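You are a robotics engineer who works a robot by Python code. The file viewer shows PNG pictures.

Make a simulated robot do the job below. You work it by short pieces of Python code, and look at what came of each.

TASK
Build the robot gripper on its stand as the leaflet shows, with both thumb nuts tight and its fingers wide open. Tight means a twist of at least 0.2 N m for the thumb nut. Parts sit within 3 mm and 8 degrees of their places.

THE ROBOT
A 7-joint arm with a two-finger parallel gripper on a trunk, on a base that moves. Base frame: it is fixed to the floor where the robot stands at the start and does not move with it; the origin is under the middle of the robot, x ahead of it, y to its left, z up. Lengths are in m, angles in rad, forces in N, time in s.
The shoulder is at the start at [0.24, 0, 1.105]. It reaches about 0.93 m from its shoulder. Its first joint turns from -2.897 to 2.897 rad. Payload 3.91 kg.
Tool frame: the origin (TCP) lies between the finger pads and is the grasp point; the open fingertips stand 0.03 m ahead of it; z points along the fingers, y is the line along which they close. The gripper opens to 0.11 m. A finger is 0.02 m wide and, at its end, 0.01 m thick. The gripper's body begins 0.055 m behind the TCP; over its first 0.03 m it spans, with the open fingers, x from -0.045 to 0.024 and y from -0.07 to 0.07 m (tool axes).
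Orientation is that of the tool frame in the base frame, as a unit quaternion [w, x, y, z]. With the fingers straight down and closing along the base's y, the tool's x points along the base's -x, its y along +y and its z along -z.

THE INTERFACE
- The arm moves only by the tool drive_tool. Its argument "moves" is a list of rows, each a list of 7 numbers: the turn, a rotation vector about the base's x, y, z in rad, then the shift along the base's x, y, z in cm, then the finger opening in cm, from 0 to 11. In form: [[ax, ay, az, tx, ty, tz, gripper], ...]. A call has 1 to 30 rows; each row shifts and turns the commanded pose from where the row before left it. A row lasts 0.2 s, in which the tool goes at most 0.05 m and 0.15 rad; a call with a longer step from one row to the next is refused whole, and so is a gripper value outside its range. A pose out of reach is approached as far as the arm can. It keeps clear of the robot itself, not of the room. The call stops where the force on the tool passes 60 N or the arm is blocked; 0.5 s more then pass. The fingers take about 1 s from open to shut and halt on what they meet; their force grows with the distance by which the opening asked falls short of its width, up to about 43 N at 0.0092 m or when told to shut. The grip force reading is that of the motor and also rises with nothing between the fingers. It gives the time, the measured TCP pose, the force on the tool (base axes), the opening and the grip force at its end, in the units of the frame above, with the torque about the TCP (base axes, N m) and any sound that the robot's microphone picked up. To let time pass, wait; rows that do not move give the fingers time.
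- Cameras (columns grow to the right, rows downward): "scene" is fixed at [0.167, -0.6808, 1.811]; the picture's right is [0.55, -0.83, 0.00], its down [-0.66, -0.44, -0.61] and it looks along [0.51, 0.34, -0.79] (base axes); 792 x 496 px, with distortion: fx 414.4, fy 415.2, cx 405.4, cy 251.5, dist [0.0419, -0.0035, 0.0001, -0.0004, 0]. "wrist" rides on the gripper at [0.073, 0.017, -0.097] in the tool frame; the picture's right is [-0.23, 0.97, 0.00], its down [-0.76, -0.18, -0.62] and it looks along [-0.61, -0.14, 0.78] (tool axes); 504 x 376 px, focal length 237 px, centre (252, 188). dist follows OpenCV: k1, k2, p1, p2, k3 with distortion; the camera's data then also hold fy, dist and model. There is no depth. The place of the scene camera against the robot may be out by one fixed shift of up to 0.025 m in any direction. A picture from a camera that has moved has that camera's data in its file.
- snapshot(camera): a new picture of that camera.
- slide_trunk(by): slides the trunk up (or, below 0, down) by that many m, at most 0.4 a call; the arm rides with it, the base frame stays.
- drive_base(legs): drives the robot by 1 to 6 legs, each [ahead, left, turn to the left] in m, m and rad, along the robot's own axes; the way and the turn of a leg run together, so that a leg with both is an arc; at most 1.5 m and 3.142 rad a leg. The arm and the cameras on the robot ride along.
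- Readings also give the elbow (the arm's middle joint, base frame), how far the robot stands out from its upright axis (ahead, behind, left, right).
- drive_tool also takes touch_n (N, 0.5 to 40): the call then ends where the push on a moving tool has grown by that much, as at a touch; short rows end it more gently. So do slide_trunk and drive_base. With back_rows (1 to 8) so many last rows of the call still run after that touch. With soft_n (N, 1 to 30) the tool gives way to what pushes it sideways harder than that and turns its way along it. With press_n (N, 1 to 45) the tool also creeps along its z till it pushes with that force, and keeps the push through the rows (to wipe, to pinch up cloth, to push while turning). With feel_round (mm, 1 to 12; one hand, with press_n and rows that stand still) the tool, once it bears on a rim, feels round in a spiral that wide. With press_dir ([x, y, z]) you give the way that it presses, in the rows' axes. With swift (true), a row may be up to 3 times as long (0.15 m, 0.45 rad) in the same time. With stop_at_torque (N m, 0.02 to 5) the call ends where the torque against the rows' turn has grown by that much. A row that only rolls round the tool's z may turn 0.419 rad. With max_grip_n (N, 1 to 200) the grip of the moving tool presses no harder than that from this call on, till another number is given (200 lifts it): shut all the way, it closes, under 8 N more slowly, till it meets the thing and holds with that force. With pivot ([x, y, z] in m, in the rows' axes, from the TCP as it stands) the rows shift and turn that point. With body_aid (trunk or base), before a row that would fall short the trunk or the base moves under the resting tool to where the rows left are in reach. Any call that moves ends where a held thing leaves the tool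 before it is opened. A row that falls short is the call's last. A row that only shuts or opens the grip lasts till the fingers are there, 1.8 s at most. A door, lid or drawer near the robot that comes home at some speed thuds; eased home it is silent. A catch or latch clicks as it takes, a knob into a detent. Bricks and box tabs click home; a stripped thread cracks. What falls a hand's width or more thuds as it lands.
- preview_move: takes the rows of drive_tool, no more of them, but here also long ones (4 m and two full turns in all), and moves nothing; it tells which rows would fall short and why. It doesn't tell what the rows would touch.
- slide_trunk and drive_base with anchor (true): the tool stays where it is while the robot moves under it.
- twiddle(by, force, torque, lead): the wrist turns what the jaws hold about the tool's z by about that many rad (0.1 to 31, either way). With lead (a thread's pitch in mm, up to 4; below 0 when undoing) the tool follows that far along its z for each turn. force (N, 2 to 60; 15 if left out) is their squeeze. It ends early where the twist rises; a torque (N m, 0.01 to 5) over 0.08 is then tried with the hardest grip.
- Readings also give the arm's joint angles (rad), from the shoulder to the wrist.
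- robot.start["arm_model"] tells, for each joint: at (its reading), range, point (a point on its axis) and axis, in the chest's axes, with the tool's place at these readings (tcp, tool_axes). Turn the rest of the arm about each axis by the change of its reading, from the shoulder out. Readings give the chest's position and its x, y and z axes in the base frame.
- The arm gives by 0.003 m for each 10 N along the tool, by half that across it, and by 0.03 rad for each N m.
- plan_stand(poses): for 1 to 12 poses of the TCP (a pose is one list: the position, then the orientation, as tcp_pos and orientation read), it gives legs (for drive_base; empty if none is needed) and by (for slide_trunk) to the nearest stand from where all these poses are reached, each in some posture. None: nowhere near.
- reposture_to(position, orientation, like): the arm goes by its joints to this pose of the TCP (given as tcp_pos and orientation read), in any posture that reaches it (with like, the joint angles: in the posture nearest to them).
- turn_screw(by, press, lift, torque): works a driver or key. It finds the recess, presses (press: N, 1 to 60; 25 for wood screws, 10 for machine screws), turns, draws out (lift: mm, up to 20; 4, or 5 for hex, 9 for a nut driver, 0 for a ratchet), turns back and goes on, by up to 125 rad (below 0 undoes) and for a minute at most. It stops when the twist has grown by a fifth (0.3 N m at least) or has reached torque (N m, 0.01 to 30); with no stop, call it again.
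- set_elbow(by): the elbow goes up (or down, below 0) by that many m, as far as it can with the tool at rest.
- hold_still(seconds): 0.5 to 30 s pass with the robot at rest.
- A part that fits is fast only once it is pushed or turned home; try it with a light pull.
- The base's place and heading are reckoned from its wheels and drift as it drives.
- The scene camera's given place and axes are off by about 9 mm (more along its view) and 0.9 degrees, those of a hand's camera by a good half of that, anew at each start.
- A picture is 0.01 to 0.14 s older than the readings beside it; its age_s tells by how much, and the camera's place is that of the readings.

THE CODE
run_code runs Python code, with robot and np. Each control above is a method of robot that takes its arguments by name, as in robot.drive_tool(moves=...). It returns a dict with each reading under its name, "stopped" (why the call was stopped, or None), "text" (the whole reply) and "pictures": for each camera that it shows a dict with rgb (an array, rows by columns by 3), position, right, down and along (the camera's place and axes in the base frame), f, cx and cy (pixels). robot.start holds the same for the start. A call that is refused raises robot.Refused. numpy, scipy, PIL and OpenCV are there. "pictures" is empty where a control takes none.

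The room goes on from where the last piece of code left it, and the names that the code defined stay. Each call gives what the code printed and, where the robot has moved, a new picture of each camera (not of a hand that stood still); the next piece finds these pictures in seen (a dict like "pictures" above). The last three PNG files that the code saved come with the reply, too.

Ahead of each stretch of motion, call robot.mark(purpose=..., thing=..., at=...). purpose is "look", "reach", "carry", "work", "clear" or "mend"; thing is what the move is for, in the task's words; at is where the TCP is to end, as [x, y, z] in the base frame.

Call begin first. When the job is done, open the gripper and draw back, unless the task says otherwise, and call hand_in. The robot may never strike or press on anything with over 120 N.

Request:
begin()

```text
The code runs in /workdir/runs/start0.
clock: 0.0
tcp_pos: [0.6132, 0.1833, 1.1308]
orientation: [0.0, 0.0, 1.0, 0.0]
wrist_force: [-0.4, 0.2, 0.1]
moment: [0.02, 0.0, 0.02]
grip_width: 0.1098
grip_force: 0.1
joint angles: [-1.395, 1.716, 1.051, 1.901, 1.239, 2.004, 2.524]
elbow: [0.3278, 0.3421, 1.173]
trunk travel left (down, up): [-0.62, 0.063]
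robot x, y, heading: [0.0004, -0.0014, 0.002]
stands out: [0.665, 0.34, 0.409, 0.34]
chest position: [0.1394, -0.0003, 1.1053]
chest axes: [[1.0, 0.0, 0.0], [0.0, 1.0, 0.0], [0.0, 0.0, 1.0]]
at 0 s; pictures: scene, wrist
```

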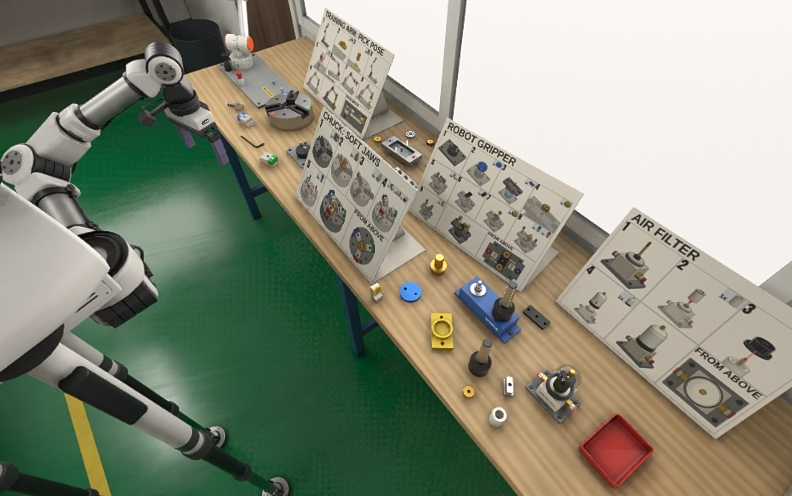

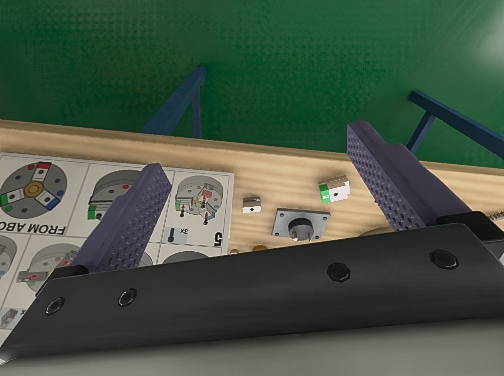

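```python
from PIL import Image
import cv2, json
print(robot.start.keys())
for k,v in robot.start.items():
    if k not in('pictures',): print(k, v)
sc=robot.start['pictures']['scene']
print({k:v for k,v in sc.items() if k!='rgb'})
w=robot.start['pictures']['wrist']
print({k:v for k,v in w.items() if k!='rgb'})
def crop(p,x0,y0,x1,y1,s,name):
    im=Image.fromarray(p['rgb'] if isinstance(p,dict) else p).crop((x0,y0,x1,y1))
    im=im.resize((int((x1-x0)*s),int((y1-y0)*s)),Image.LANCZOS); im.save(name)
crop(sc,400,110,600,300,6,'a.png')
crop(sc,340,220,680,496,4,'b.png')
crop(sc,180,0,460,220,5,'c.png')
```

```text
dict_keys(['stopped', 'text', 'clock', 'tcp_pos', 'orientation', 'wrist_force', 'moment', 'grip_width', 'grip_force', 'joint angles', 'elbow', 'trunk travel left (down, up)', 'robot x, y, heading', 'stands out', 'chest position', 'chest axes', 'pictures', 'arm_model'])
stopped None
text clock: 0.0
tcp_pos: [0.6132, 0.1833, 1.1308]
orientation: [0.0, 0.0, 1.0, 0.0]
wrist_force: [-0.4, 0.2, 0.1]
moment: [0.02, 0.0, 0.02]
grip_width: 0.1098
grip_force: 0.1
joint angles: [-1.395, 1.716, 1.051, 1.901, 1.239, 2.004, 2.524]
elbow: [0.3278, 0.3421, 1.173]
trunk travel left (down, up): [-0.62, 0.063]
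robot x, y, heading: [0.0004, -0.0014, 0.002]
stands out: [0.665, 0.34, 0.409, 0.34]
chest position: [0.1394, -0.0003, 1.1053]
chest axes: [[1.0, 0.0, 0.0], [0.0, 1.0, 0.0], [0.0, 0.0, 1.0]]
clock 0.0
tcp_pos [0.6132, 0.1833, 1.1308]
orientation [0.0, 0.0, 1.0, 0.0]
wrist_force [-0.4, 0.2, 0.1]
moment [0.02, 0.0, 0.02]
grip_width 0.1098
grip_force 0.1
joint angles [-1.395, 1.716, 1.051, 1.901, 1.239, 2.004, 2.524]
elbow [0.3278, 0.3421, 1.173]
trunk travel left (down, up) [-0.62, 0.063]
robot x, y, heading [0.0004, -0.0014, 0.002]
stands out [0.665, 0.34, 0.409, 0.34]
chest position [0.1394, -0.0003, 1.1053]
chest axes [[1.0, 0.0, 0.0], [0.0, 1.0, 0.0], [0.0, 0.0, 1.0]]
arm_model {'at': [-1.39417, 1.71548, 1.05016, 1.90066, 1.23918, 2.00277, 2.52357], 'range': [[-2.86234, 2.86234], [-1.15192, 2.16421], [-2.56563, 2.56563], [0.03491, 2.56563], [-2.86234, 2.86234], [-2.00713, 2.00713], [-3.00197, 3.00197]], 'point': [[0.1, 0.0, 0.1], [0.1, 0.0, 0.0], [0.1188, 0.1052, 0.0156], [0.1923, 0.3428, 0.0693], [0.2929, 0.3121, 0.128], [0.474, 0.1832, 0.2305], [0.474, 0.1832, 0.1605]], 'axis': [[0.0, 0.0, -1.0], [0.9844, -0.1757, 0.0], [0.1738, 0.9742, 0.1442], [0.5116, 0.0358, -0.8585], [0.7398, -0.5265, 0.4189], [0.5798, 0.8148, 0.0002], [0.0003, 0.0001, -1.0]], 'slides': [False, False, False, False, False, False, False], 'tcp': [0.4741, 0.1833, 0.0255], 'tool_axes': [[-1.0, 0.0004, -0.0003], [0.0004, 1.0, 0.0001], [0.0003, 0.0001, -1.0]]}
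{'position': array([ 0.167 , -0.6808,  1.811 ]), 'right': array([ 0.5511, -0.8344,  0.    ]), 'down': array([-0.6607, -0.4364, -0.6108]), 'along': array([ 0.5096,  0.3366, -0.7918]), 'f': 414.4, 'cx': 405.4, 'cy': 251.5, 'fy': 415.2, 'dist': array([ 0.0419, -0.0035,  0.0001, -0.0004,  0.    ]), 'model': 'radial', 'age_s': 0.023}
{'position': array([0.5392, 0.1998, 1.2273]), 'right': array([2.275e-01, 9.738e-01, 9.000e-04]), 'down': array([ 0.7615, -0.1785,  0.6231]), 'along': array([ 0.607 , -0.1411, -0.7821]), 'f': 236.6, 'cx': 252.0, 'cy': 188.0, 'age_s': 0.035}
at 0 s; pictures: a.png, b.png, c.png
```

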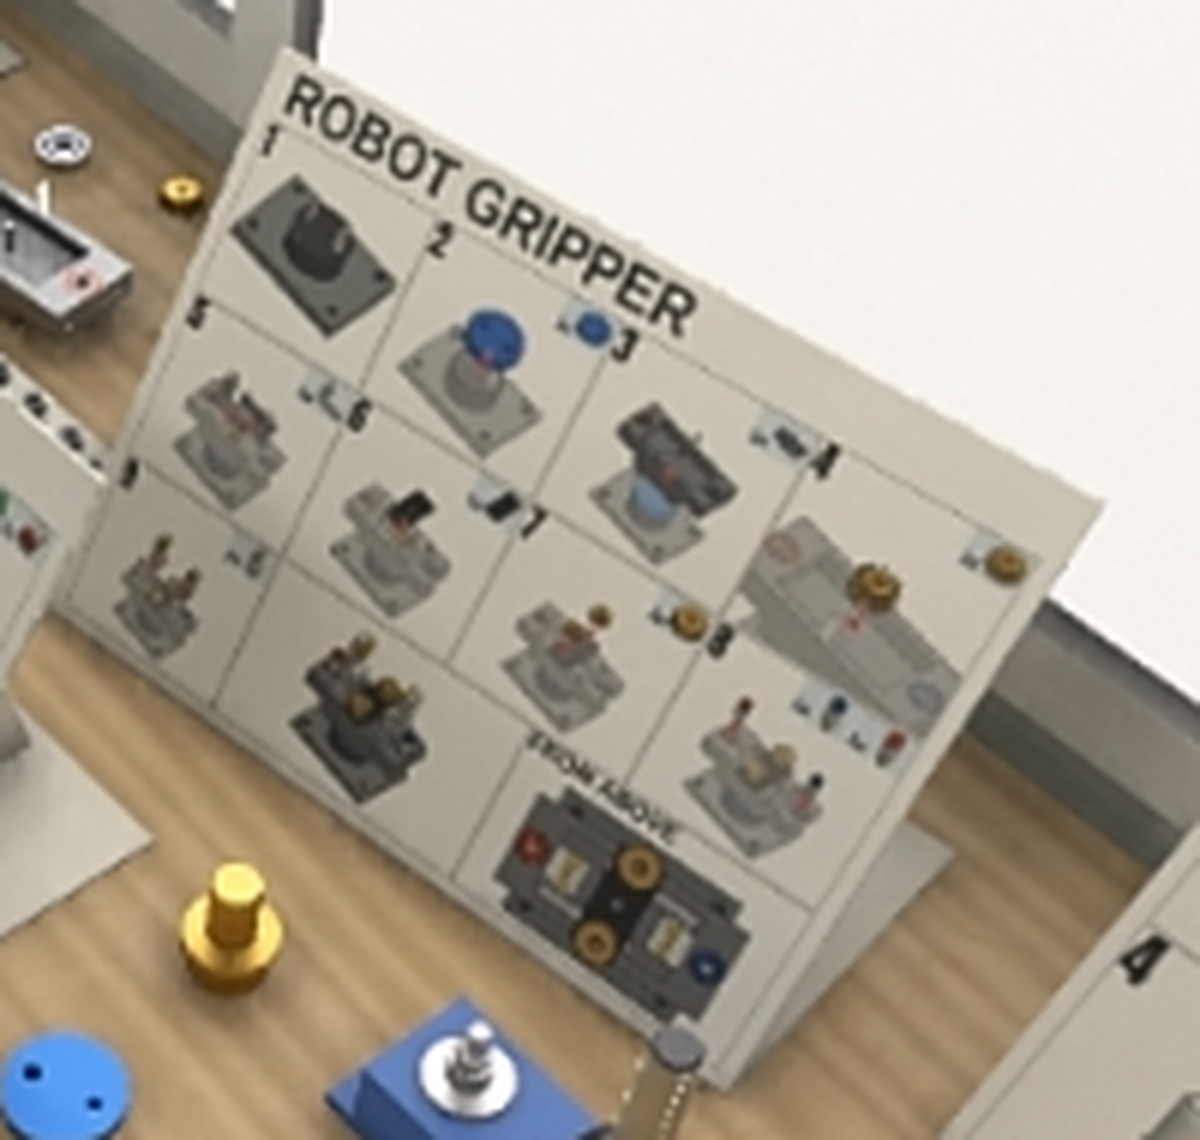

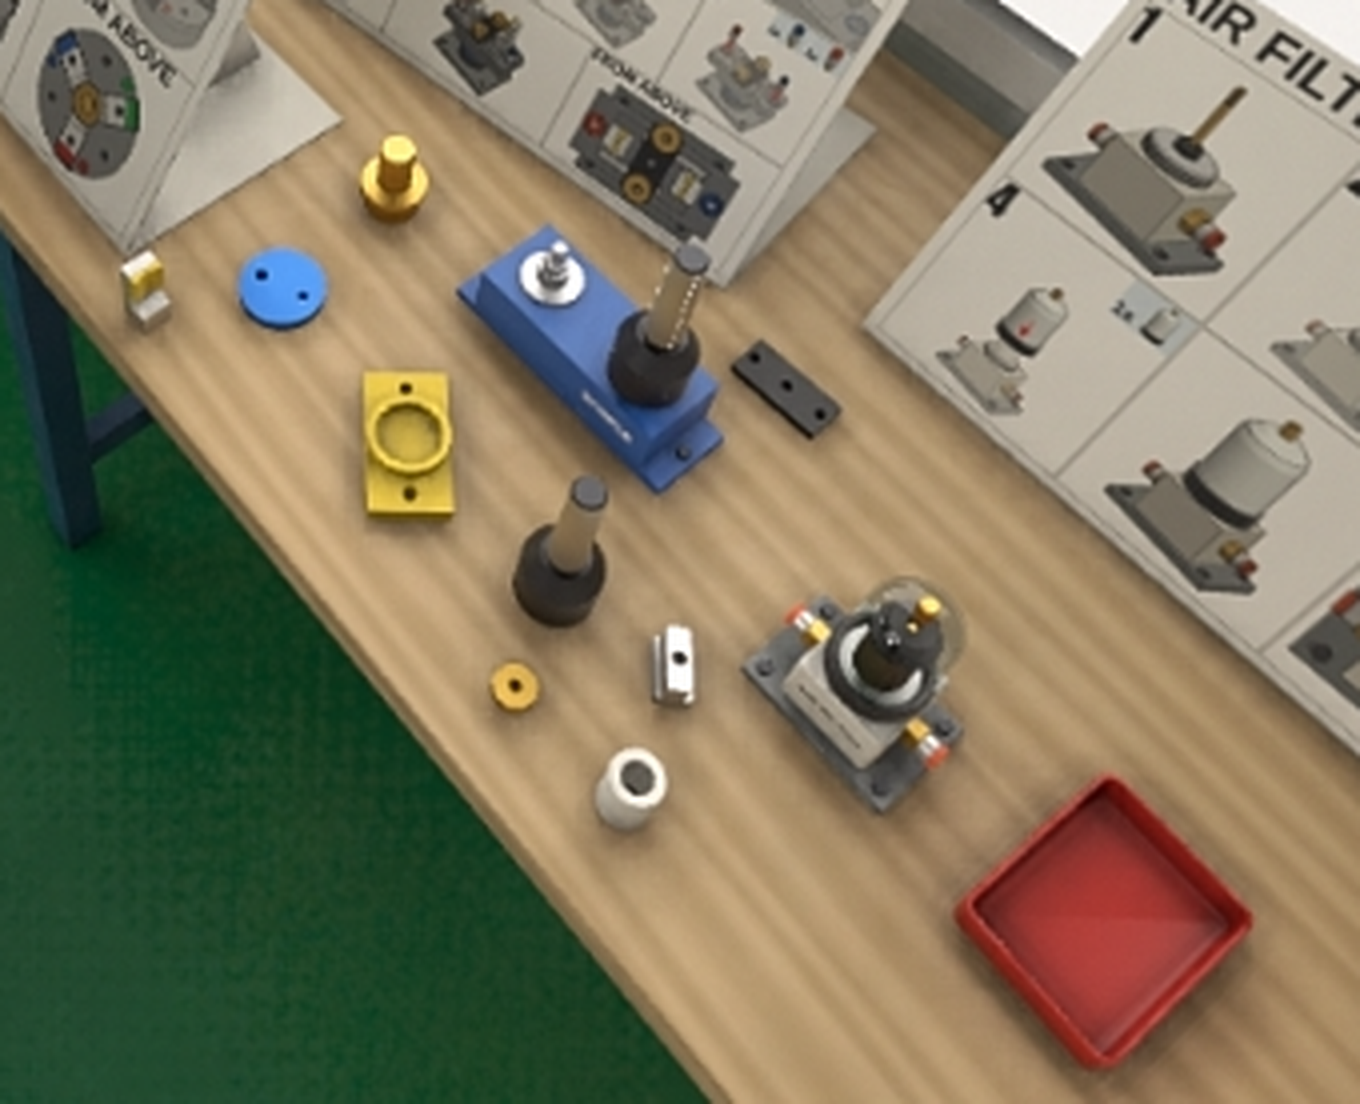

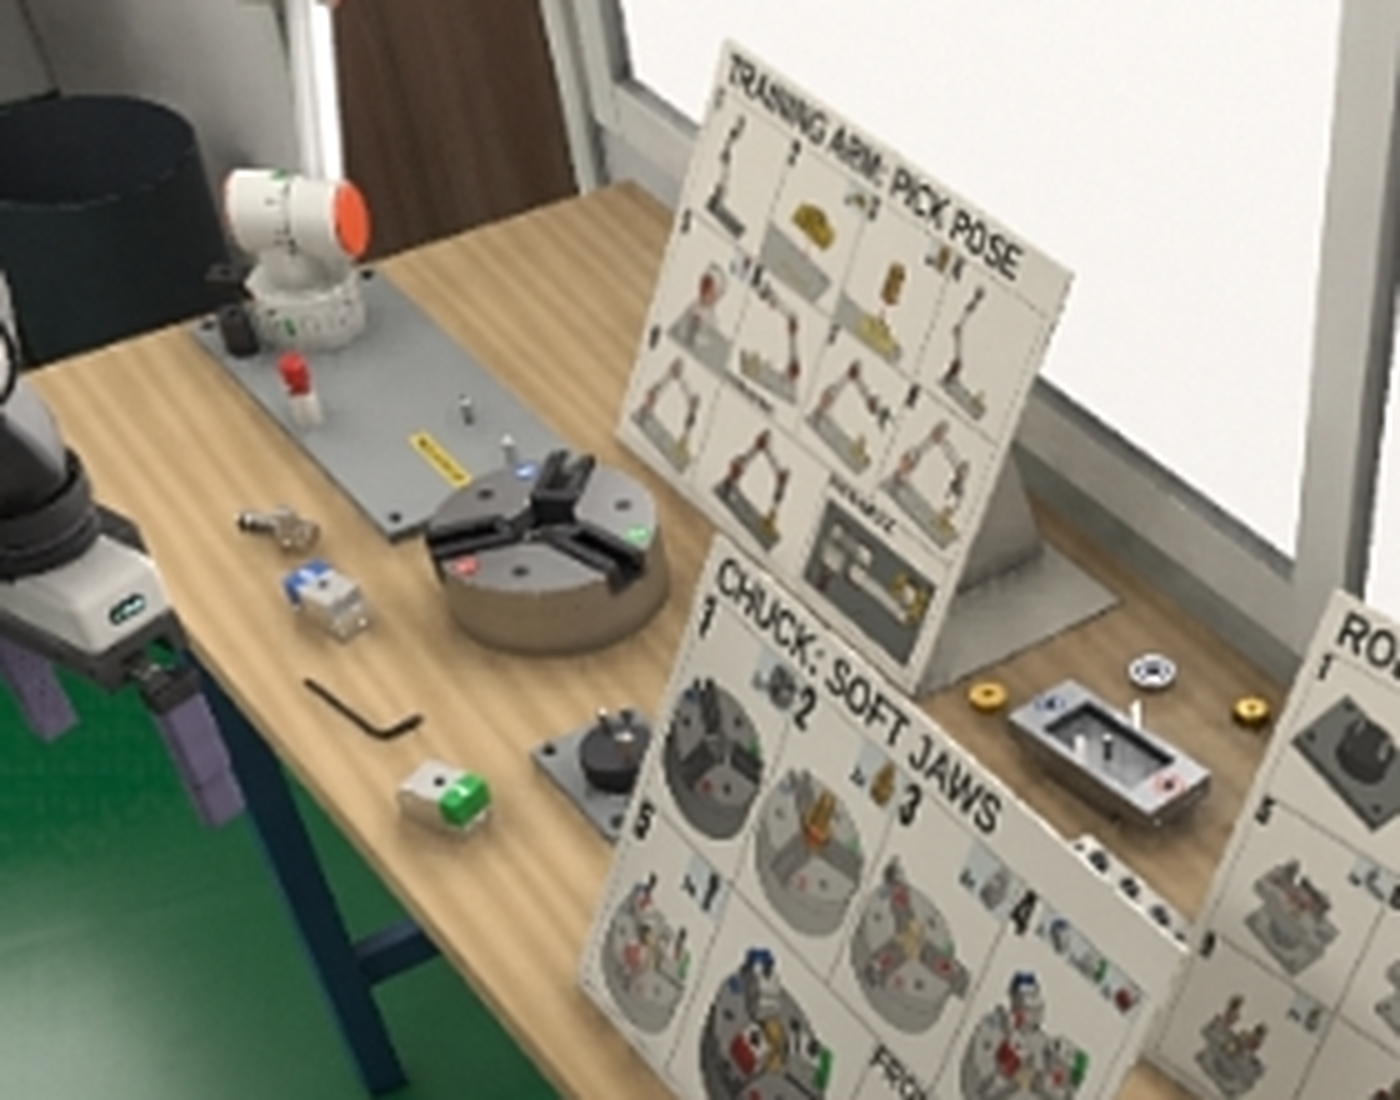

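```python
crop(w,150,130,400,290,5,'a.png')
def ray(p,u,v):
    if 'dist' in p and p.get('dist') is not None:
        K=np.array([[p['f'],0,p['cx']],[0,p.get('fy',p['f']),p['cy']],[0,0,1]])
        x,y=cv2.undistortPoints(np.array([[[u,v]]],float),K,np.array(p['dist'],float))[0,0]
    else:
        x=(u-p['cx'])/p['f']; y=(v-p['cy'])/p['f']
    d=np.array(p['along'])+x*np.array(p['right'])+y*np.array(p['down'])
    return np.array(p['position']),d/np.linalg.norm(d)
def onz(p,u,v,z):
    o,d=ray(p,u,v); return o+d*(z-o[2])/d[2]
def tri(obs):
    A=np.zeros((3,3));b=np.zeros(3);R=[]
    for p,u,v in obs:
        o,d=ray(p,u,v);M=np.eye(3)-np.outer(d,d);A+=M;b+=M@o;R.append((o,M))
    X=np.linalg.solve(A,b)
    return X,[float(np.linalg.norm(M@(X-o))) for o,M in R]
def proj(p,X):
    X=np.atleast_2d(X)-np.array(p['position'])
    x=X@np.array(p['right']);y=X@np.array(p['down']);z=X@np.array(p['along'])
    x=x/z;y=y/z
    if p.get('dist') is not None:
        k=p['dist'];r2=x*x+y*y;f=1+k[0]*r2+k[1]*r2*r2
        x,y=x*f+2*k[2]*x*y+k[3]*(r2+2*x*x),y*f+k[2]*(r2+2*y*y)+2*k[3]*x*y
    return np.stack([p['cx']+p['f']*x,p['cy']+p.get('fy',p['f'])*y],1)
print(tri([(sc,268,158),(w,335,188)]))
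print(tri([(sc,290,150),(w,322,213)]))
print(tri([(sc,296,203),(w,234,173)]))
```

```text
(array([0.80966842, 0.27859298, 0.92267983]), [0.00216558377818418, 0.0021655837781841226])
(array([0.88590304, 0.25917452, 0.90733021]), [0.006593716485797178, 0.006593716485797129])
(array([0.75569127, 0.11370225, 0.87507297]), [0.013032948387700609, 0.01303294838770046])
at 0 s; pictures: a.png
```

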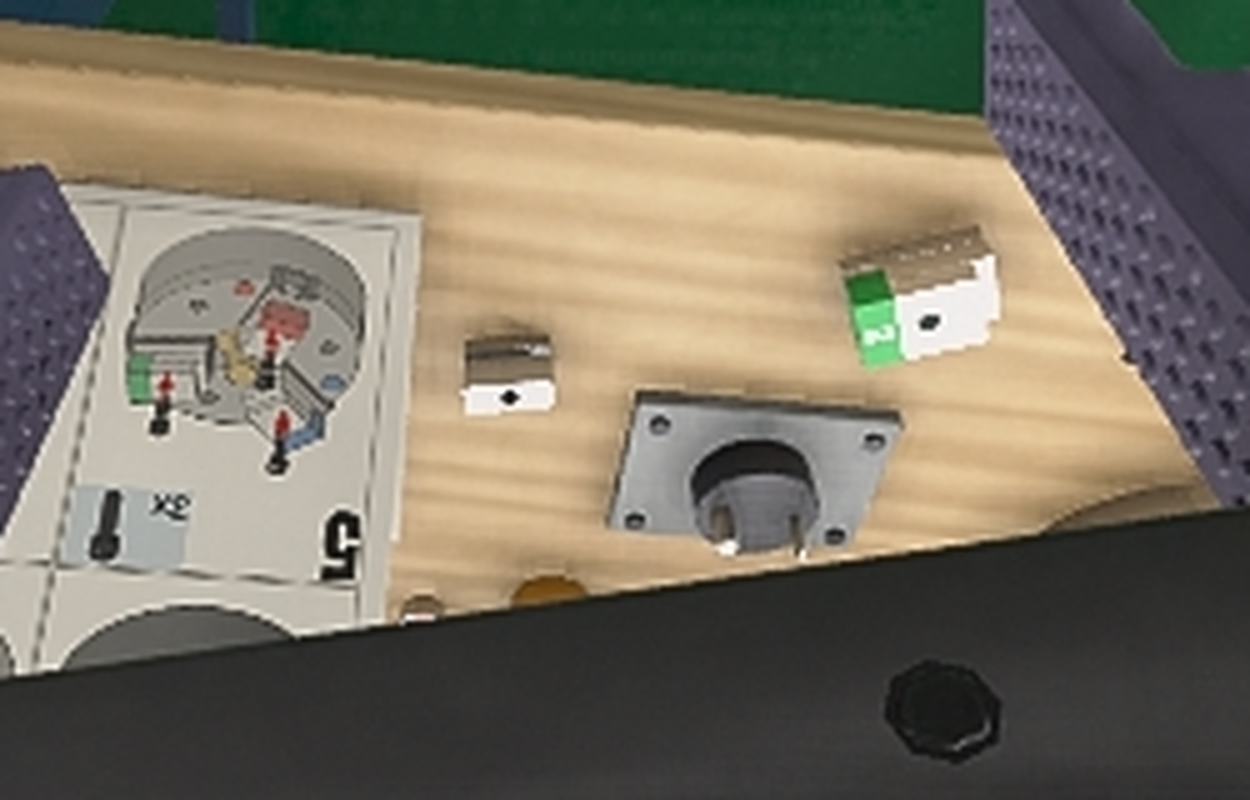

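```python
from PIL import ImageDraw
def topview(p,x0,x1,y0,y1,z,res,name,grid=0.05):
    # image: up = +x, left = +y
    W=int(round((y1-y0)/res));H=int(round((x1-x0)/res))
    ys=y1-(np.arange(W)+.5)*res; xs=x1-(np.arange(H)+.5)*res
    YY,XX=np.meshgrid(ys,xs)
    uv=proj(p,np.stack([XX.ravel(),YY.ravel(),np.full(XX.size,z)],1)).reshape(H,W,2).astype(np.float32)
    im=cv2.remap(np.ascontiguousarray(p['rgb']),uv[...,0],uv[...,1],cv2.INTER_CUBIC)
    I=Image.fromarray(im);d=ImageDraw.Draw(I)
    if grid:
        for x in np.arange(np.ceil(x0/grid)*grid,x1,grid):
            r=(x1-x)/res; d.line([(0,r),(12,r)],fill=(255,0,0)); d.text((14,r-5),'%.3f'%x,fill=(255,0,0))
            for y in np.arange(np.ceil(y0/grid)*grid,y1,grid):
                c=(y1-y)/res; d.line([(c-2,r),(c+2,r)],fill=(255,0,0));d.line([(c,r-2),(c,r+2)],fill=(255,0,0))
        for y in np.arange(np.ceil(y0/grid)*grid,y1,grid):
            c=(y1-y)/res; d.line([(c,0),(c,12)],fill=(255,0,0)); d.text((c-14,14),'%.3f'%y,fill=(255,0,0))
    if name: I.save(name)
    return I
topview(sc,0.65,1.4,-0.9,0.8,0.90,0.001,'a.png',0.1)
for n,(u,v) in dict(blue=(411,292),finger=(376,295),nut=(469,392),bar=(536,317),tnut=(509,386),housing=(401,150),gear1=(377,139),gear2=(430,142),white=(410,134),gl1=(400,221),gl2=(521,291),cl1=(296,203),cl2=(372,282),cl3=(425,250)).items():
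    print(n,onz(sc,u,v,0.9).round(3))
src=np.float32([[400+283/6,110+47/6],[400+1105/6,110+500/6],[400+727/6,110+1090/6],[400+48/6,110+605/6]])-0.5
H=cv2.getPerspectiveTransform(src,np.float32([[0,0],[1400,0],[1400,1100],[0,1100]]))
Image.fromarray(cv2.warpPerspective(sc['rgb'],H,(1400,1100),flags=cv2.INTER_CUBIC)).save('b.png')
```

```text
blue [ 0.651 -0.378  0.9  ]
finger [ 0.594 -0.308  0.9  ]
nut [ 0.506 -0.624  0.9  ]
bar [ 0.761 -0.674  0.9  ]
tnut [ 0.567 -0.691  0.9  ]
housing [ 1.109 -0.04   0.9  ]
gear1 [1.112 0.062 0.9  ]
gear2 [ 1.2   -0.101  0.9  ]
white [ 1.199 -0.018  0.9  ]
gl1 [ 0.839 -0.218  0.9  ]
gl2 [ 0.81  -0.613  0.9  ]
cl1 [0.725 0.086 0.9  ]
cl2 [ 0.621 -0.276  0.9  ]
cl3 [ 0.788 -0.336  0.9  ]
at 0 s; pictures: a.png, b.png
```

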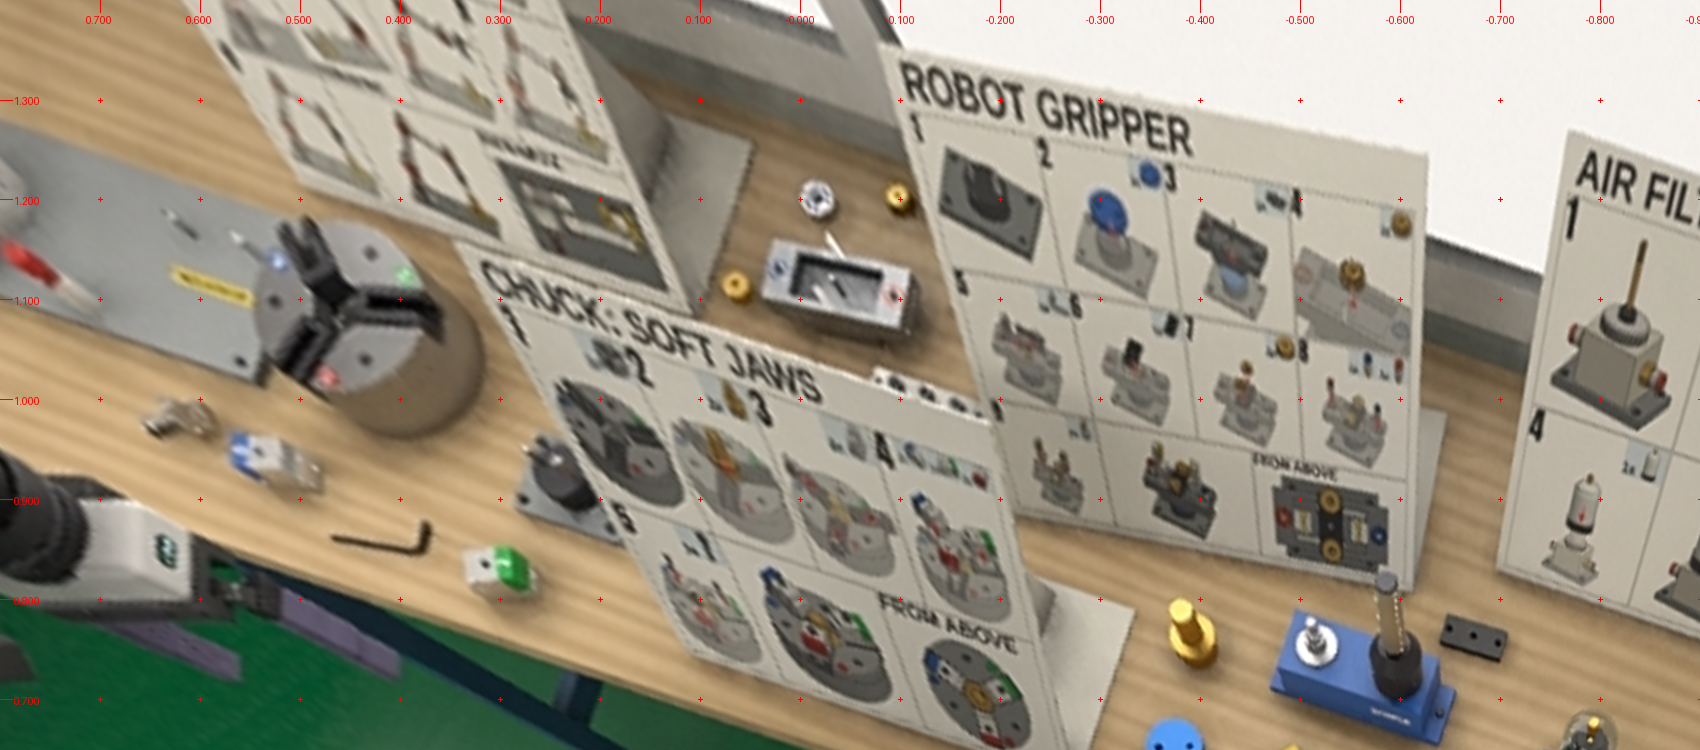

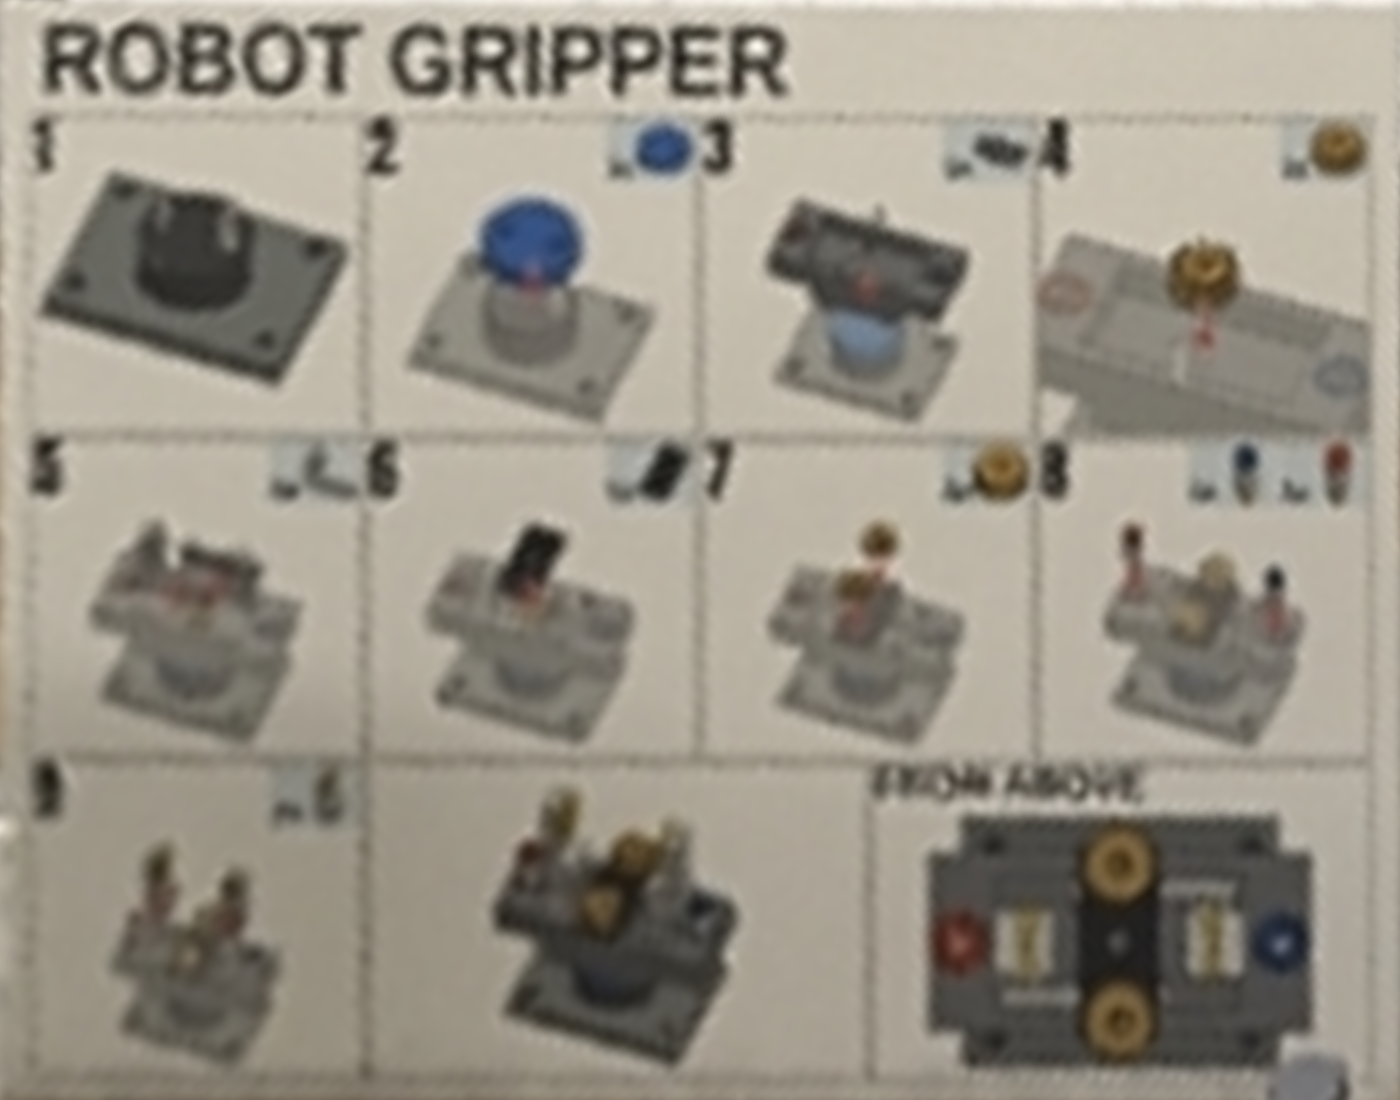

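```python
crop(sc,0,150,400,496,3.3,'a.png')
for n,(u,v,z) in dict(f1=(215,438,0),f2=(277,490,0),leg1=(360,354,0),leg2=(257,217,0),e1=(190,78,.9),e2=(296,208,.9),e3=(515,495,.9),e4=(370,315,.9),far1=(305,37,.9),far2=(590,250,.9)).items():
    print(n,onz(sc,u,v,z).round(3))
for u,v in [(5,126),(240,148),(345,158),(500,173)]:
    print(onz(w,u,v,.9).round(3))
print(proj(sc,[[0,0,0],[0.34,0,0],[0,-.34,0],[0.24,0,1.105],[0.6132,0.1833,1.1308],[0.3278, 0.3421, 1.173],[0,0,.5]]))
topview(sc,-0.5,1.5,-1.3,1.0,0.0,0.002,'b.png',0.2)
topview(sc,0.3,0.9,-1.0,-0.1,0.9,0.0007,'c.png',0.05)
```

```text
f1 [0.114 0.208 0.   ]
f2 [ 0.117 -0.132  0.   ]
leg1 [ 0.718 -0.065  0.   ]
leg2 [1.066 0.955 0.   ]
e1 [1.008 0.905 0.9  ]
e2 [0.71  0.072 0.9  ]
e3 [ 0.383 -0.786  0.9  ]
e4 [ 0.539 -0.33   0.9  ]
far1 [1.523 0.758 0.9  ]
far2 [ 1.039 -0.716  0.9  ]
[ 0.598 -0.184  0.9  ]
[0.711 0.141 0.9  ]
[0.767 0.3   0.9  ]
[0.857 0.555 0.9  ]
[[228.31331675 498.52934284]
 [292.4115533  417.83333065]
 [296.14960857 561.76474432]
 [135.67961211 295.48186886]
 [217.00861011 149.65609227]
 [ 55.30194673 176.82929705]
 [168.40784468 472.30130237]]
at 0 s; pictures: a.png, b.png, c.png
```

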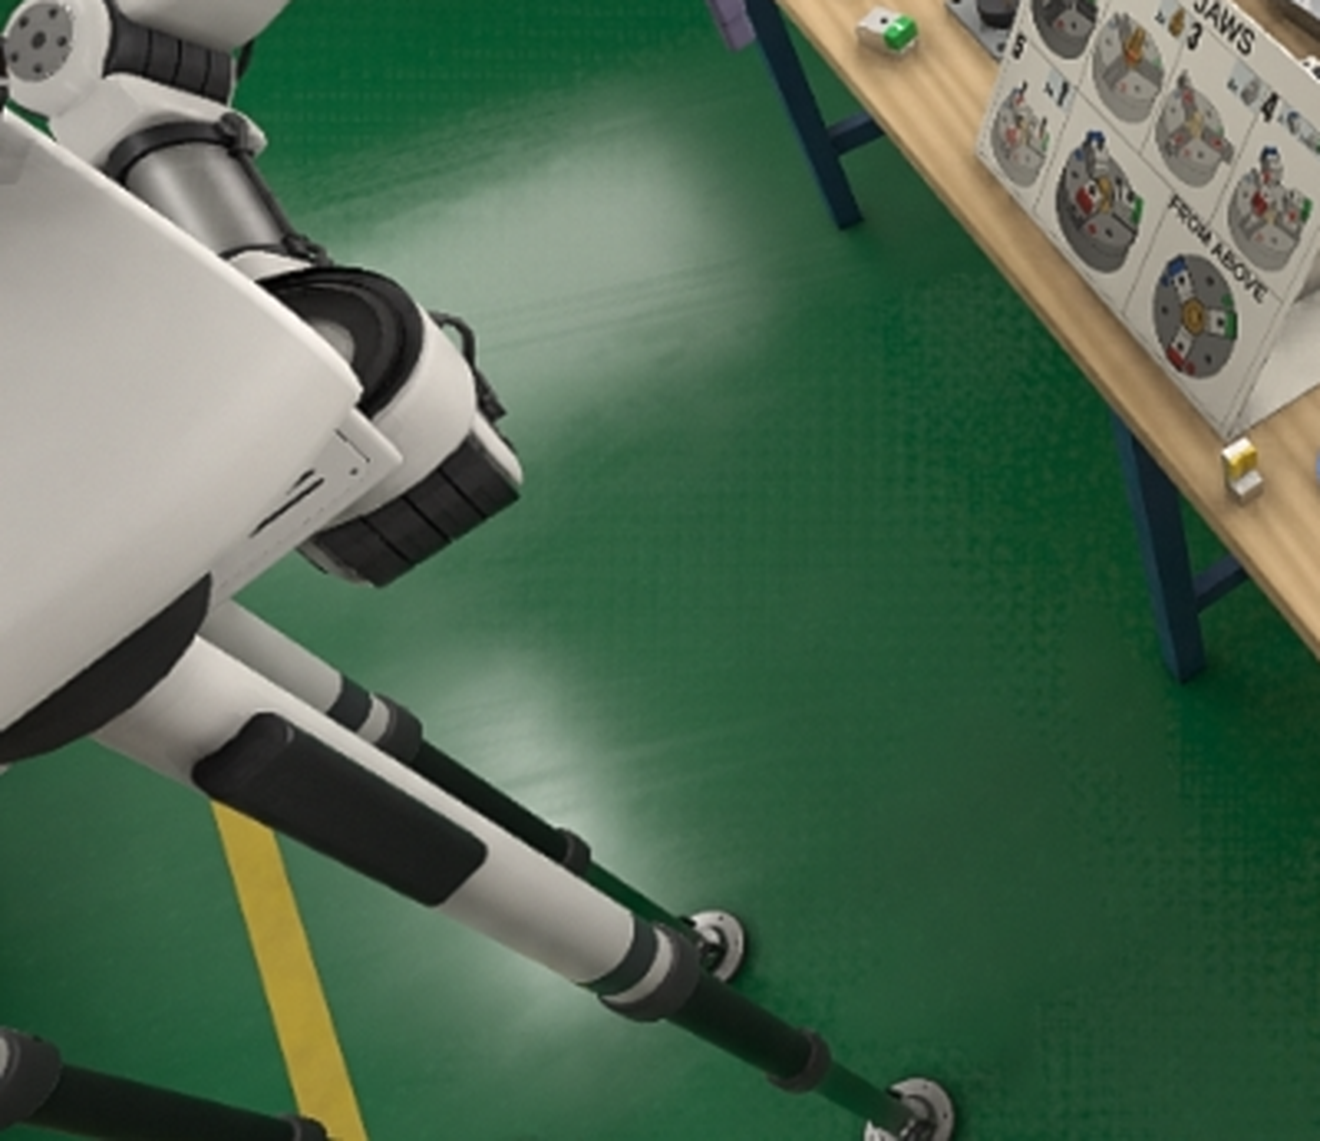

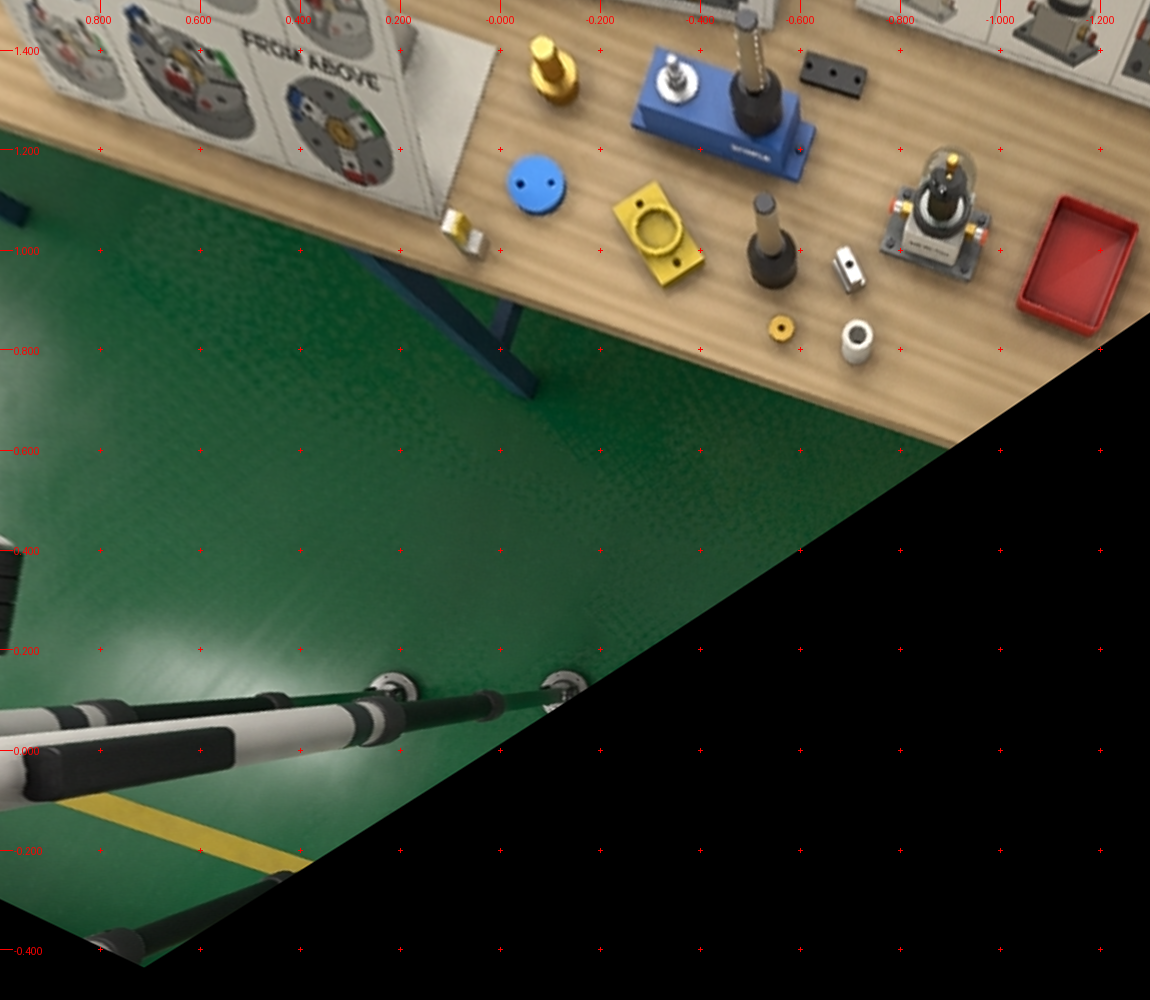

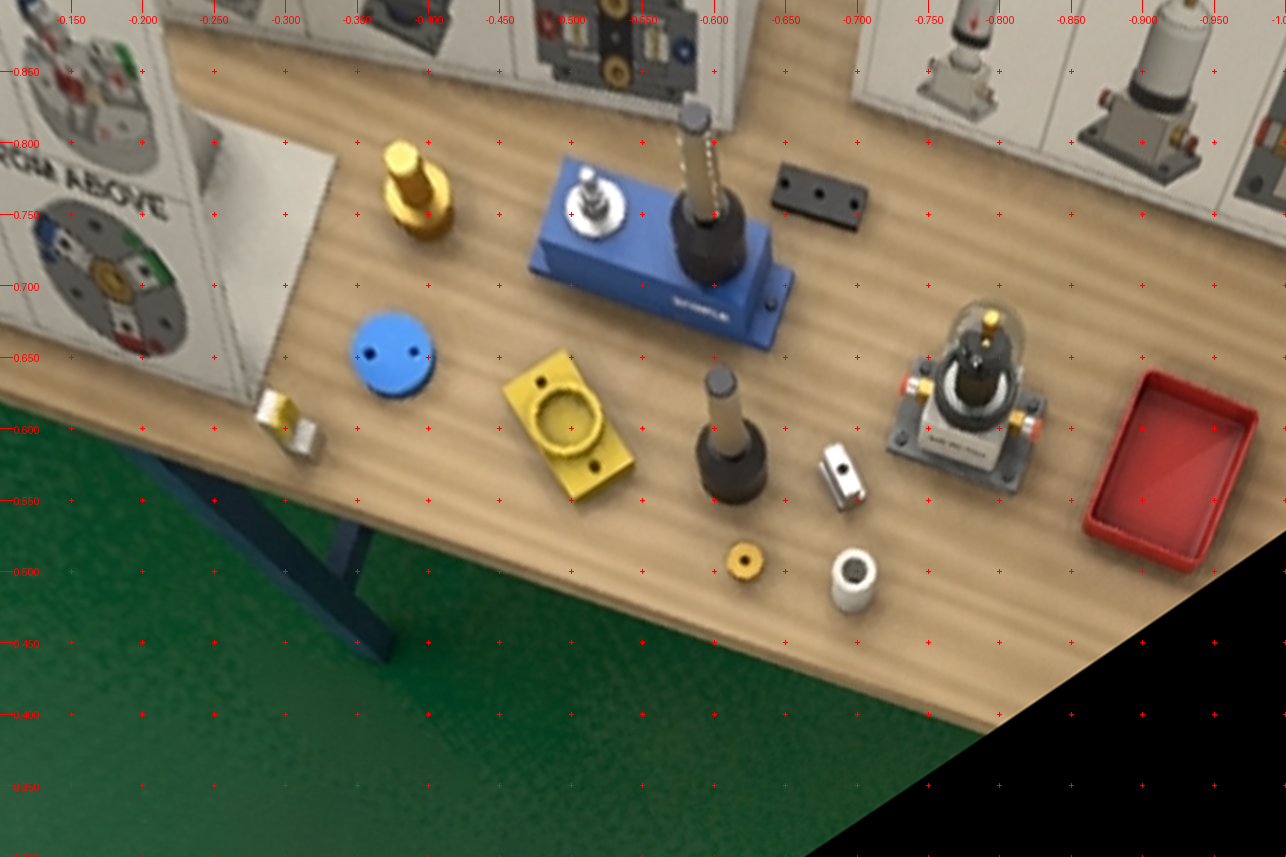

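```python
from scipy.optimize import least_squares
from scipy.spatial.transform import Rotation as Rot
TH=np.radians(-19.4)
U=np.array([np.cos(TH),np.sin(TH),0]);V=np.array([-np.sin(TH),np.cos(TH),0]);Z=np.array([0,0,1.])
def uvz(X): X=np.asarray(X);return np.array([X@U,X@V,X[2]])
def B(u,v,z): return u*U+v*V+z*Z
def fitleaf(px,z0=0.9):
    # px: bl, br, tr, tl
    def cs(q):
        x,y,a,wd,h,t=q
        r=np.array([np.sin(a),-np.cos(a),0]);f=np.array([np.cos(a),np.sin(a),0]);up=f*np.sin(t)+Z*np.cos(t)
        bl=np.array([x,y,z0]);return np.array([bl,bl+wd*r,bl+wd*r+h*up,bl+h*up])
    b=onz(sc,*px[0],z0)
    r=least_squares(lambda q:(proj(sc,cs(q))-np.array(px)).ravel(),[b[0],b[1],TH,.38,.3,.3])
    return cs(r.x),r.x,np.abs(r.fun).max()
leaves={}
for n,px in dict(chuck=[(296,197),(372,282),(419,187),(323,107)],grip=[(408,211),(521,291),(584,193),(447,118)],arm=[(303,87),(363,138),(394,55),(325,8)],air=[(556,301),(716,436),(840,310),(634,207)]).items():
    c,q,e=fitleaf(px);leaves[n]=c
    print(n,q.round(3),e);print(np.array([uvz(x) for x in c]).round(3))
crop(sc,280,90,440,300,6,'a.png')
```

```text
chuck [ 0.743  0.105 -0.307  0.402  0.291  0.535] 0.68941064040132
[[ 0.666  0.346  0.9  ]
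 [ 0.679 -0.055  0.9  ]
 [ 0.827 -0.051  1.15 ]
 [ 0.814  0.351  1.15 ]]
grip [ 0.886 -0.215 -0.189  0.406  0.287  0.545] 0.31782521722209367
[[ 0.907  0.092  0.9  ]
 [ 0.968 -0.31   0.9  ]
 [ 1.115 -0.288  1.146]
 [ 1.055  0.114  1.146]]
arm [ 1.216  0.495 -0.317  0.41   0.287  0.532] 0.3421018400469791
[[0.982 0.871 0.9  ]
 [0.991 0.462 0.9  ]
 [1.136 0.465 1.147]
 [1.128 0.874 1.147]]
air [ 0.815 -0.694 -0.246  0.399  0.312  0.896] 4.321345532664395
[[ 1.    -0.384  0.9  ]
 [ 1.036 -0.781  0.9  ]
 [ 1.279 -0.759  1.095]
 [ 1.242 -0.362  1.095]]
at 0 s; pictures: a.png
```

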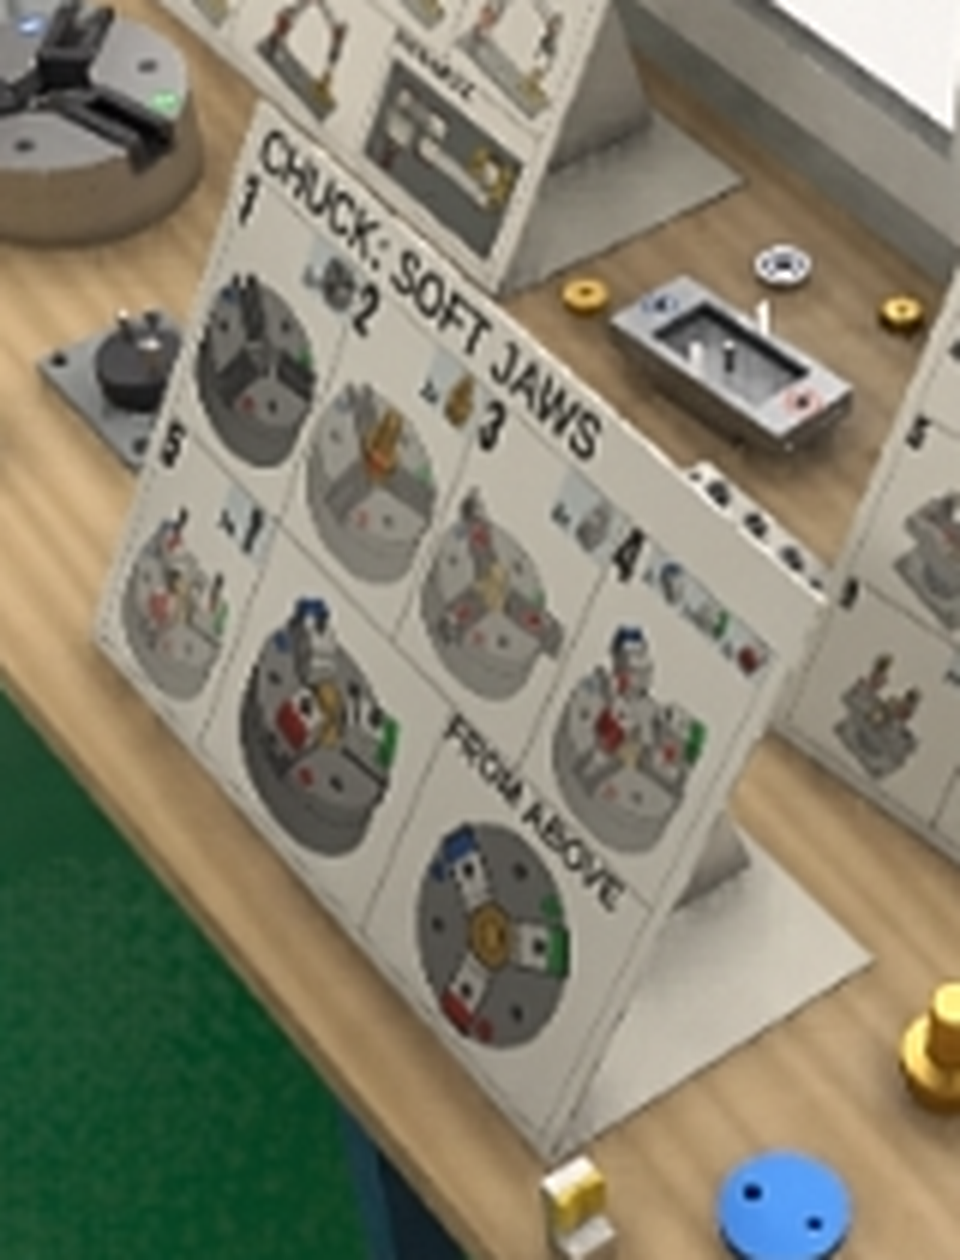

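```python
from scipy.interpolate import CubicSpline, PchipInterpolator
AM=robot.start['arm_model']
Q0=np.array(AM['at']);PT=np.array(AM['point']);AX=np.array(AM['axis']);AX/=np.linalg.norm(AX,axis=1)[:,None];RNG=np.array(AM['range'])
TA=Rot.from_matrix(np.array(AM['tool_axes']).T).as_matrix()
def fk(q):
    R=np.eye(3);t=np.zeros(3);pts=[];axs=[]
    for i in range(7):
        pts.append(R@PT[i]+t);axs.append(R@AX[i])
        Ri=Rot.from_rotvec(AX[i]*(q[i]-Q0[i])).as_matrix();ti=PT[i]-Ri@PT[i]
        t=R@ti+t;R=R@Ri
    return R@np.array(AM['tcp'])+t,R@TA,np.array(pts),np.array(axs)
def q2R(q): return Rot.from_quat([q[1],q[2],q[3],q[0]]).as_matrix()
def R2q(R): x,y,z,w_=Rot.from_matrix(R).as_quat();return [float(w_),float(x),float(y),float(z)]
R0=q2R([0,0,1,0])
def Rz(a): return Rot.from_rotvec([0,0,a]).as_matrix()
def RD(yaw,tilt=0,roll=0):
    # fingers down; yaw (deg) = heading in which the wrist camera looks; tilt>0 leans the fingers that way
    return Rz(np.radians(yaw))@Rot.from_rotvec([0,-np.radians(tilt),0]).as_matrix()@Rot.from_rotvec([np.radians(roll),0,0]).as_matrix()@R0
S=dict(robot.start)
def upd(r,show=True):
    global S
    S=dict(r)
    if show: print('tcp',np.round(r['tcp_pos'],4),'uv',uvz(r['tcp_pos']).round(4),'F',r['wrist_force'],'M',r['moment'],'w',r['grip_width'],'gf',r['grip_force'],'stop',r['stopped'],'t',r['clock'])
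    return r
def cur(): return np.array(S['tcp_pos'],float),q2R(S['orientation'])
def ik(p,R,q,cp,cR,it=30):
    q=np.array(q,float);pl=cR.T@(p-cp);Rl=cR.T@R
    for _ in range(it):
        t,Rt,pts,axs=fk(q)
        e=np.r_[pl-t,Rot.from_matrix(Rl@Rt.T).as_rotvec()*.3]
        if np.linalg.norm(e)<1e-4:break
        J=np.vstack([np.cross(axs,t-pts).T,axs.T*.3])
        q=np.clip(q+J.T@np.linalg.solve(J@J.T+1e-4*np.eye(6),e),RNG[:,0],RNG[:,1])
    return q,np.linalg.norm(e)
def chest(s=None):
    s=s or S;return np.array(s['chest position']),np.array(s['chest axes']).T
leaves['air']=np.array([B(1.0,-.384,.9),B(1.036,-.781,.9),B(1.18,-.768,1.15),B(1.144,-.371,1.15)])
def dleaf(P,c):
    a=c[1]-c[0];b=c[3]-c[0];d=P-c[0]
    s=np.clip(d@a/(a@a),0,1);t=np.clip(d@b/(b@b),0,1)
    return np.linalg.norm(d-s[:,None]*a-t[:,None]*b,axis=1)
def handpts(p,R,op=0.11):
    h=op/2+0.012
    L=[(0,y*h,z) for y in(-1,1) for z in(.03,0,-.03)]+[(x,y,z) for x in(-.045,.024) for y in(-.075,0,.075) for z in(-.055,-.085,-.11)]+[(x,y,z) for x in(.055,.1) for y in(-.01,.045) for z in (-.085,-.125)]
    return p+np.array(L)@R.T
def clear(q,cp,cR,op=.11):
    t,Rt,pts,_=fk(q);pts=pts@cR.T+cp;t=cR@t+cp;Rt=cR@Rt
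    def seg(a,b): return a+(b-a)*np.linspace(0,1,12)[:,None]
    out={}
    for nm,P,r in(('upper',seg(pts[1],pts[3]),.065),('fore',seg(pts[3],pts[5]),.06),('wrist',seg(pts[5],t-Rt[:,2]*.11),.05),('hand',handpts(t,Rt,op),0)):
        out[nm]=min((dleaf(P,c).min()-r,k) for k,c in leaves.items())
    return out,pts[3]
def path(wps,v=0.04,wv=0.12,start=None,ease=True):
    # wps: (pos,R,opening m); smooth curve through them -> list of poses, one per row
    p0,Rs,g0=start if start else (*cur(),GR)
    P=[p0]+[np.array(x[0],float) for x in wps];Rr=[Rs]+[x[1] for x in wps];G=[g0]+[x[2] for x in wps]
    rv=[np.zeros(3)]
    for R in Rr[1:]:
        r=Rot.from_matrix(R@Rs.T).as_rotvec();n=np.linalg.norm(r)
        if n>1e-6:
            alt=r*(n-2*np.pi)/n
            if np.linalg.norm(alt-rv[-1])<np.linalg.norm(r-rv[-1]): r=alt
        rv.append(r)
    P=np.array(P);rv=np.array(rv)
    d=np.maximum(np.maximum(np.linalg.norm(np.diff(P,axis=0),axis=1)/v,np.linalg.norm(np.diff(rv,axis=0),axis=1)/wv),1e-3)
    T=np.r_[0,np.cumsum(d)]
    f=PchipInterpolator(T,np.c_[P,rv,G])
    ts=np.linspace(0,T[-1],600);X=f(ts)
    ds=np.maximum(np.linalg.norm(np.diff(X[:,:3],axis=0),axis=1)/v,np.linalg.norm(np.diff(X[:,3:6],axis=0),axis=1)/wv)+1e-7
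    s=np.r_[0,np.cumsum(ds)];L=s[-1]
    n=max(1,int(np.ceil(L+(1.0 if ease and L>1.5 else 0))))
    wgt=np.ones(n)
    if ease and n>=3: wgt[0]=wgt[-1]=.5
    sk=np.cumsum(wgt)/wgt.sum()*L
    Y=f(np.interp(sk,s,ts))
    return [(y[:3],Rot.from_rotvec(y[3:6]).as_matrix()@Rs,float(y[6])) for y in Y],(p0,Rs)
def rows_of(poses,st):
    p,R=st;rows=[]
    for pp,RR,g in poses:
        rows.append([float(a) for a in np.r_[Rot.from_matrix(RR@R.T).as_rotvec(),(pp-p)*100,np.clip(g*100,0,11)]]);p,R=pp,RR
    return rows
def check(poses,q=None,ch=None,verbose=True):
    q=np.array(S['joint angles'] if q is None else q);cp,cR=ch or chest();worst={};me=0;mm=9
    for pp,RR,g in poses:
        q,e=ik(pp,RR,q,cp,cR);me=max(me,e);o,el=clear(q,cp,cR,g);mm=min(mm,np.minimum(q-RNG[:,0],RNG[:,1]-q).min())
        for k in o:
            if k not in worst or o[k][0]<worst[k][0]: worst[k]=(round(float(o[k][0]),3),o[k][1])
    if verbose: print(len(poses),'rows; clear',worst,'ikerr %.4f'%me,'lim %.2f'%mm,'q',q.round(2),'elbow uv',uvz(el).round(2))
    return q
GR=0.11
CAMP=np.array([0.073,0.017,-0.097])
p_,R_=cur();CAMP=R_.T@(w['position']-p_);CAMR=R_.T@np.array([w['right'],w['down'],w['along']]).T
print(CAMP,CAMR)
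def fakecam(p,R):
    M=R@CAMR;return dict(position=p+R@CAMP,right=M[:,0],down=M[:,1],along=M[:,2],f=236.6,cx=252,cy=188)
def simview(p,R,polys,name):
    c=fakecam(p,R);I=Image.fromarray(w['rgb']).copy();d=ImageDraw.Draw(I)
    for P in polys:
        uv=proj(c,P);d.line([tuple(x) for x in uv]+[tuple(uv[0])],fill=(255,0,0),width=2)
    I.save(name)
pL=B(0.885,-0.15,1.205);RL=RD(-8,25)
simview(pL,RL,[leaves['grip'],leaves['chuck']],'a.png')
ps,st=path([(B(0.62,0.15,1.22),RD(-5,8),.11),(pL,RL,.11)])
check(ps)
print(robot.preview_move(moves=rows_of(ps,st)))
```

```text
[ 0.074   0.0165 -0.0965] [[-2.275e-01 -7.615e-01 -6.070e-01]
 [ 9.738e-01 -1.785e-01 -1.411e-01]
 [-9.000e-04 -6.231e-01  7.821e-01]]
18 rows; clear {'upper': (0.24, 'chuck'), 'fore': (0.175, 'chuck'), 'wrist': (0.128, 'chuck'), 'hand': (0.034, 'chuck')} ikerr 0.0001 lim 0.00 q [0.28 2.08 1.65 0.83 1.51 1.61 2.18] elbow uv [0.54 0.06 1.28]
{'stopped': None, 'text': 'every row is in reach', 'every row is in reach': '', 'pictures': {}}
at 0 s; pictures: scene, wrist, a.png
```

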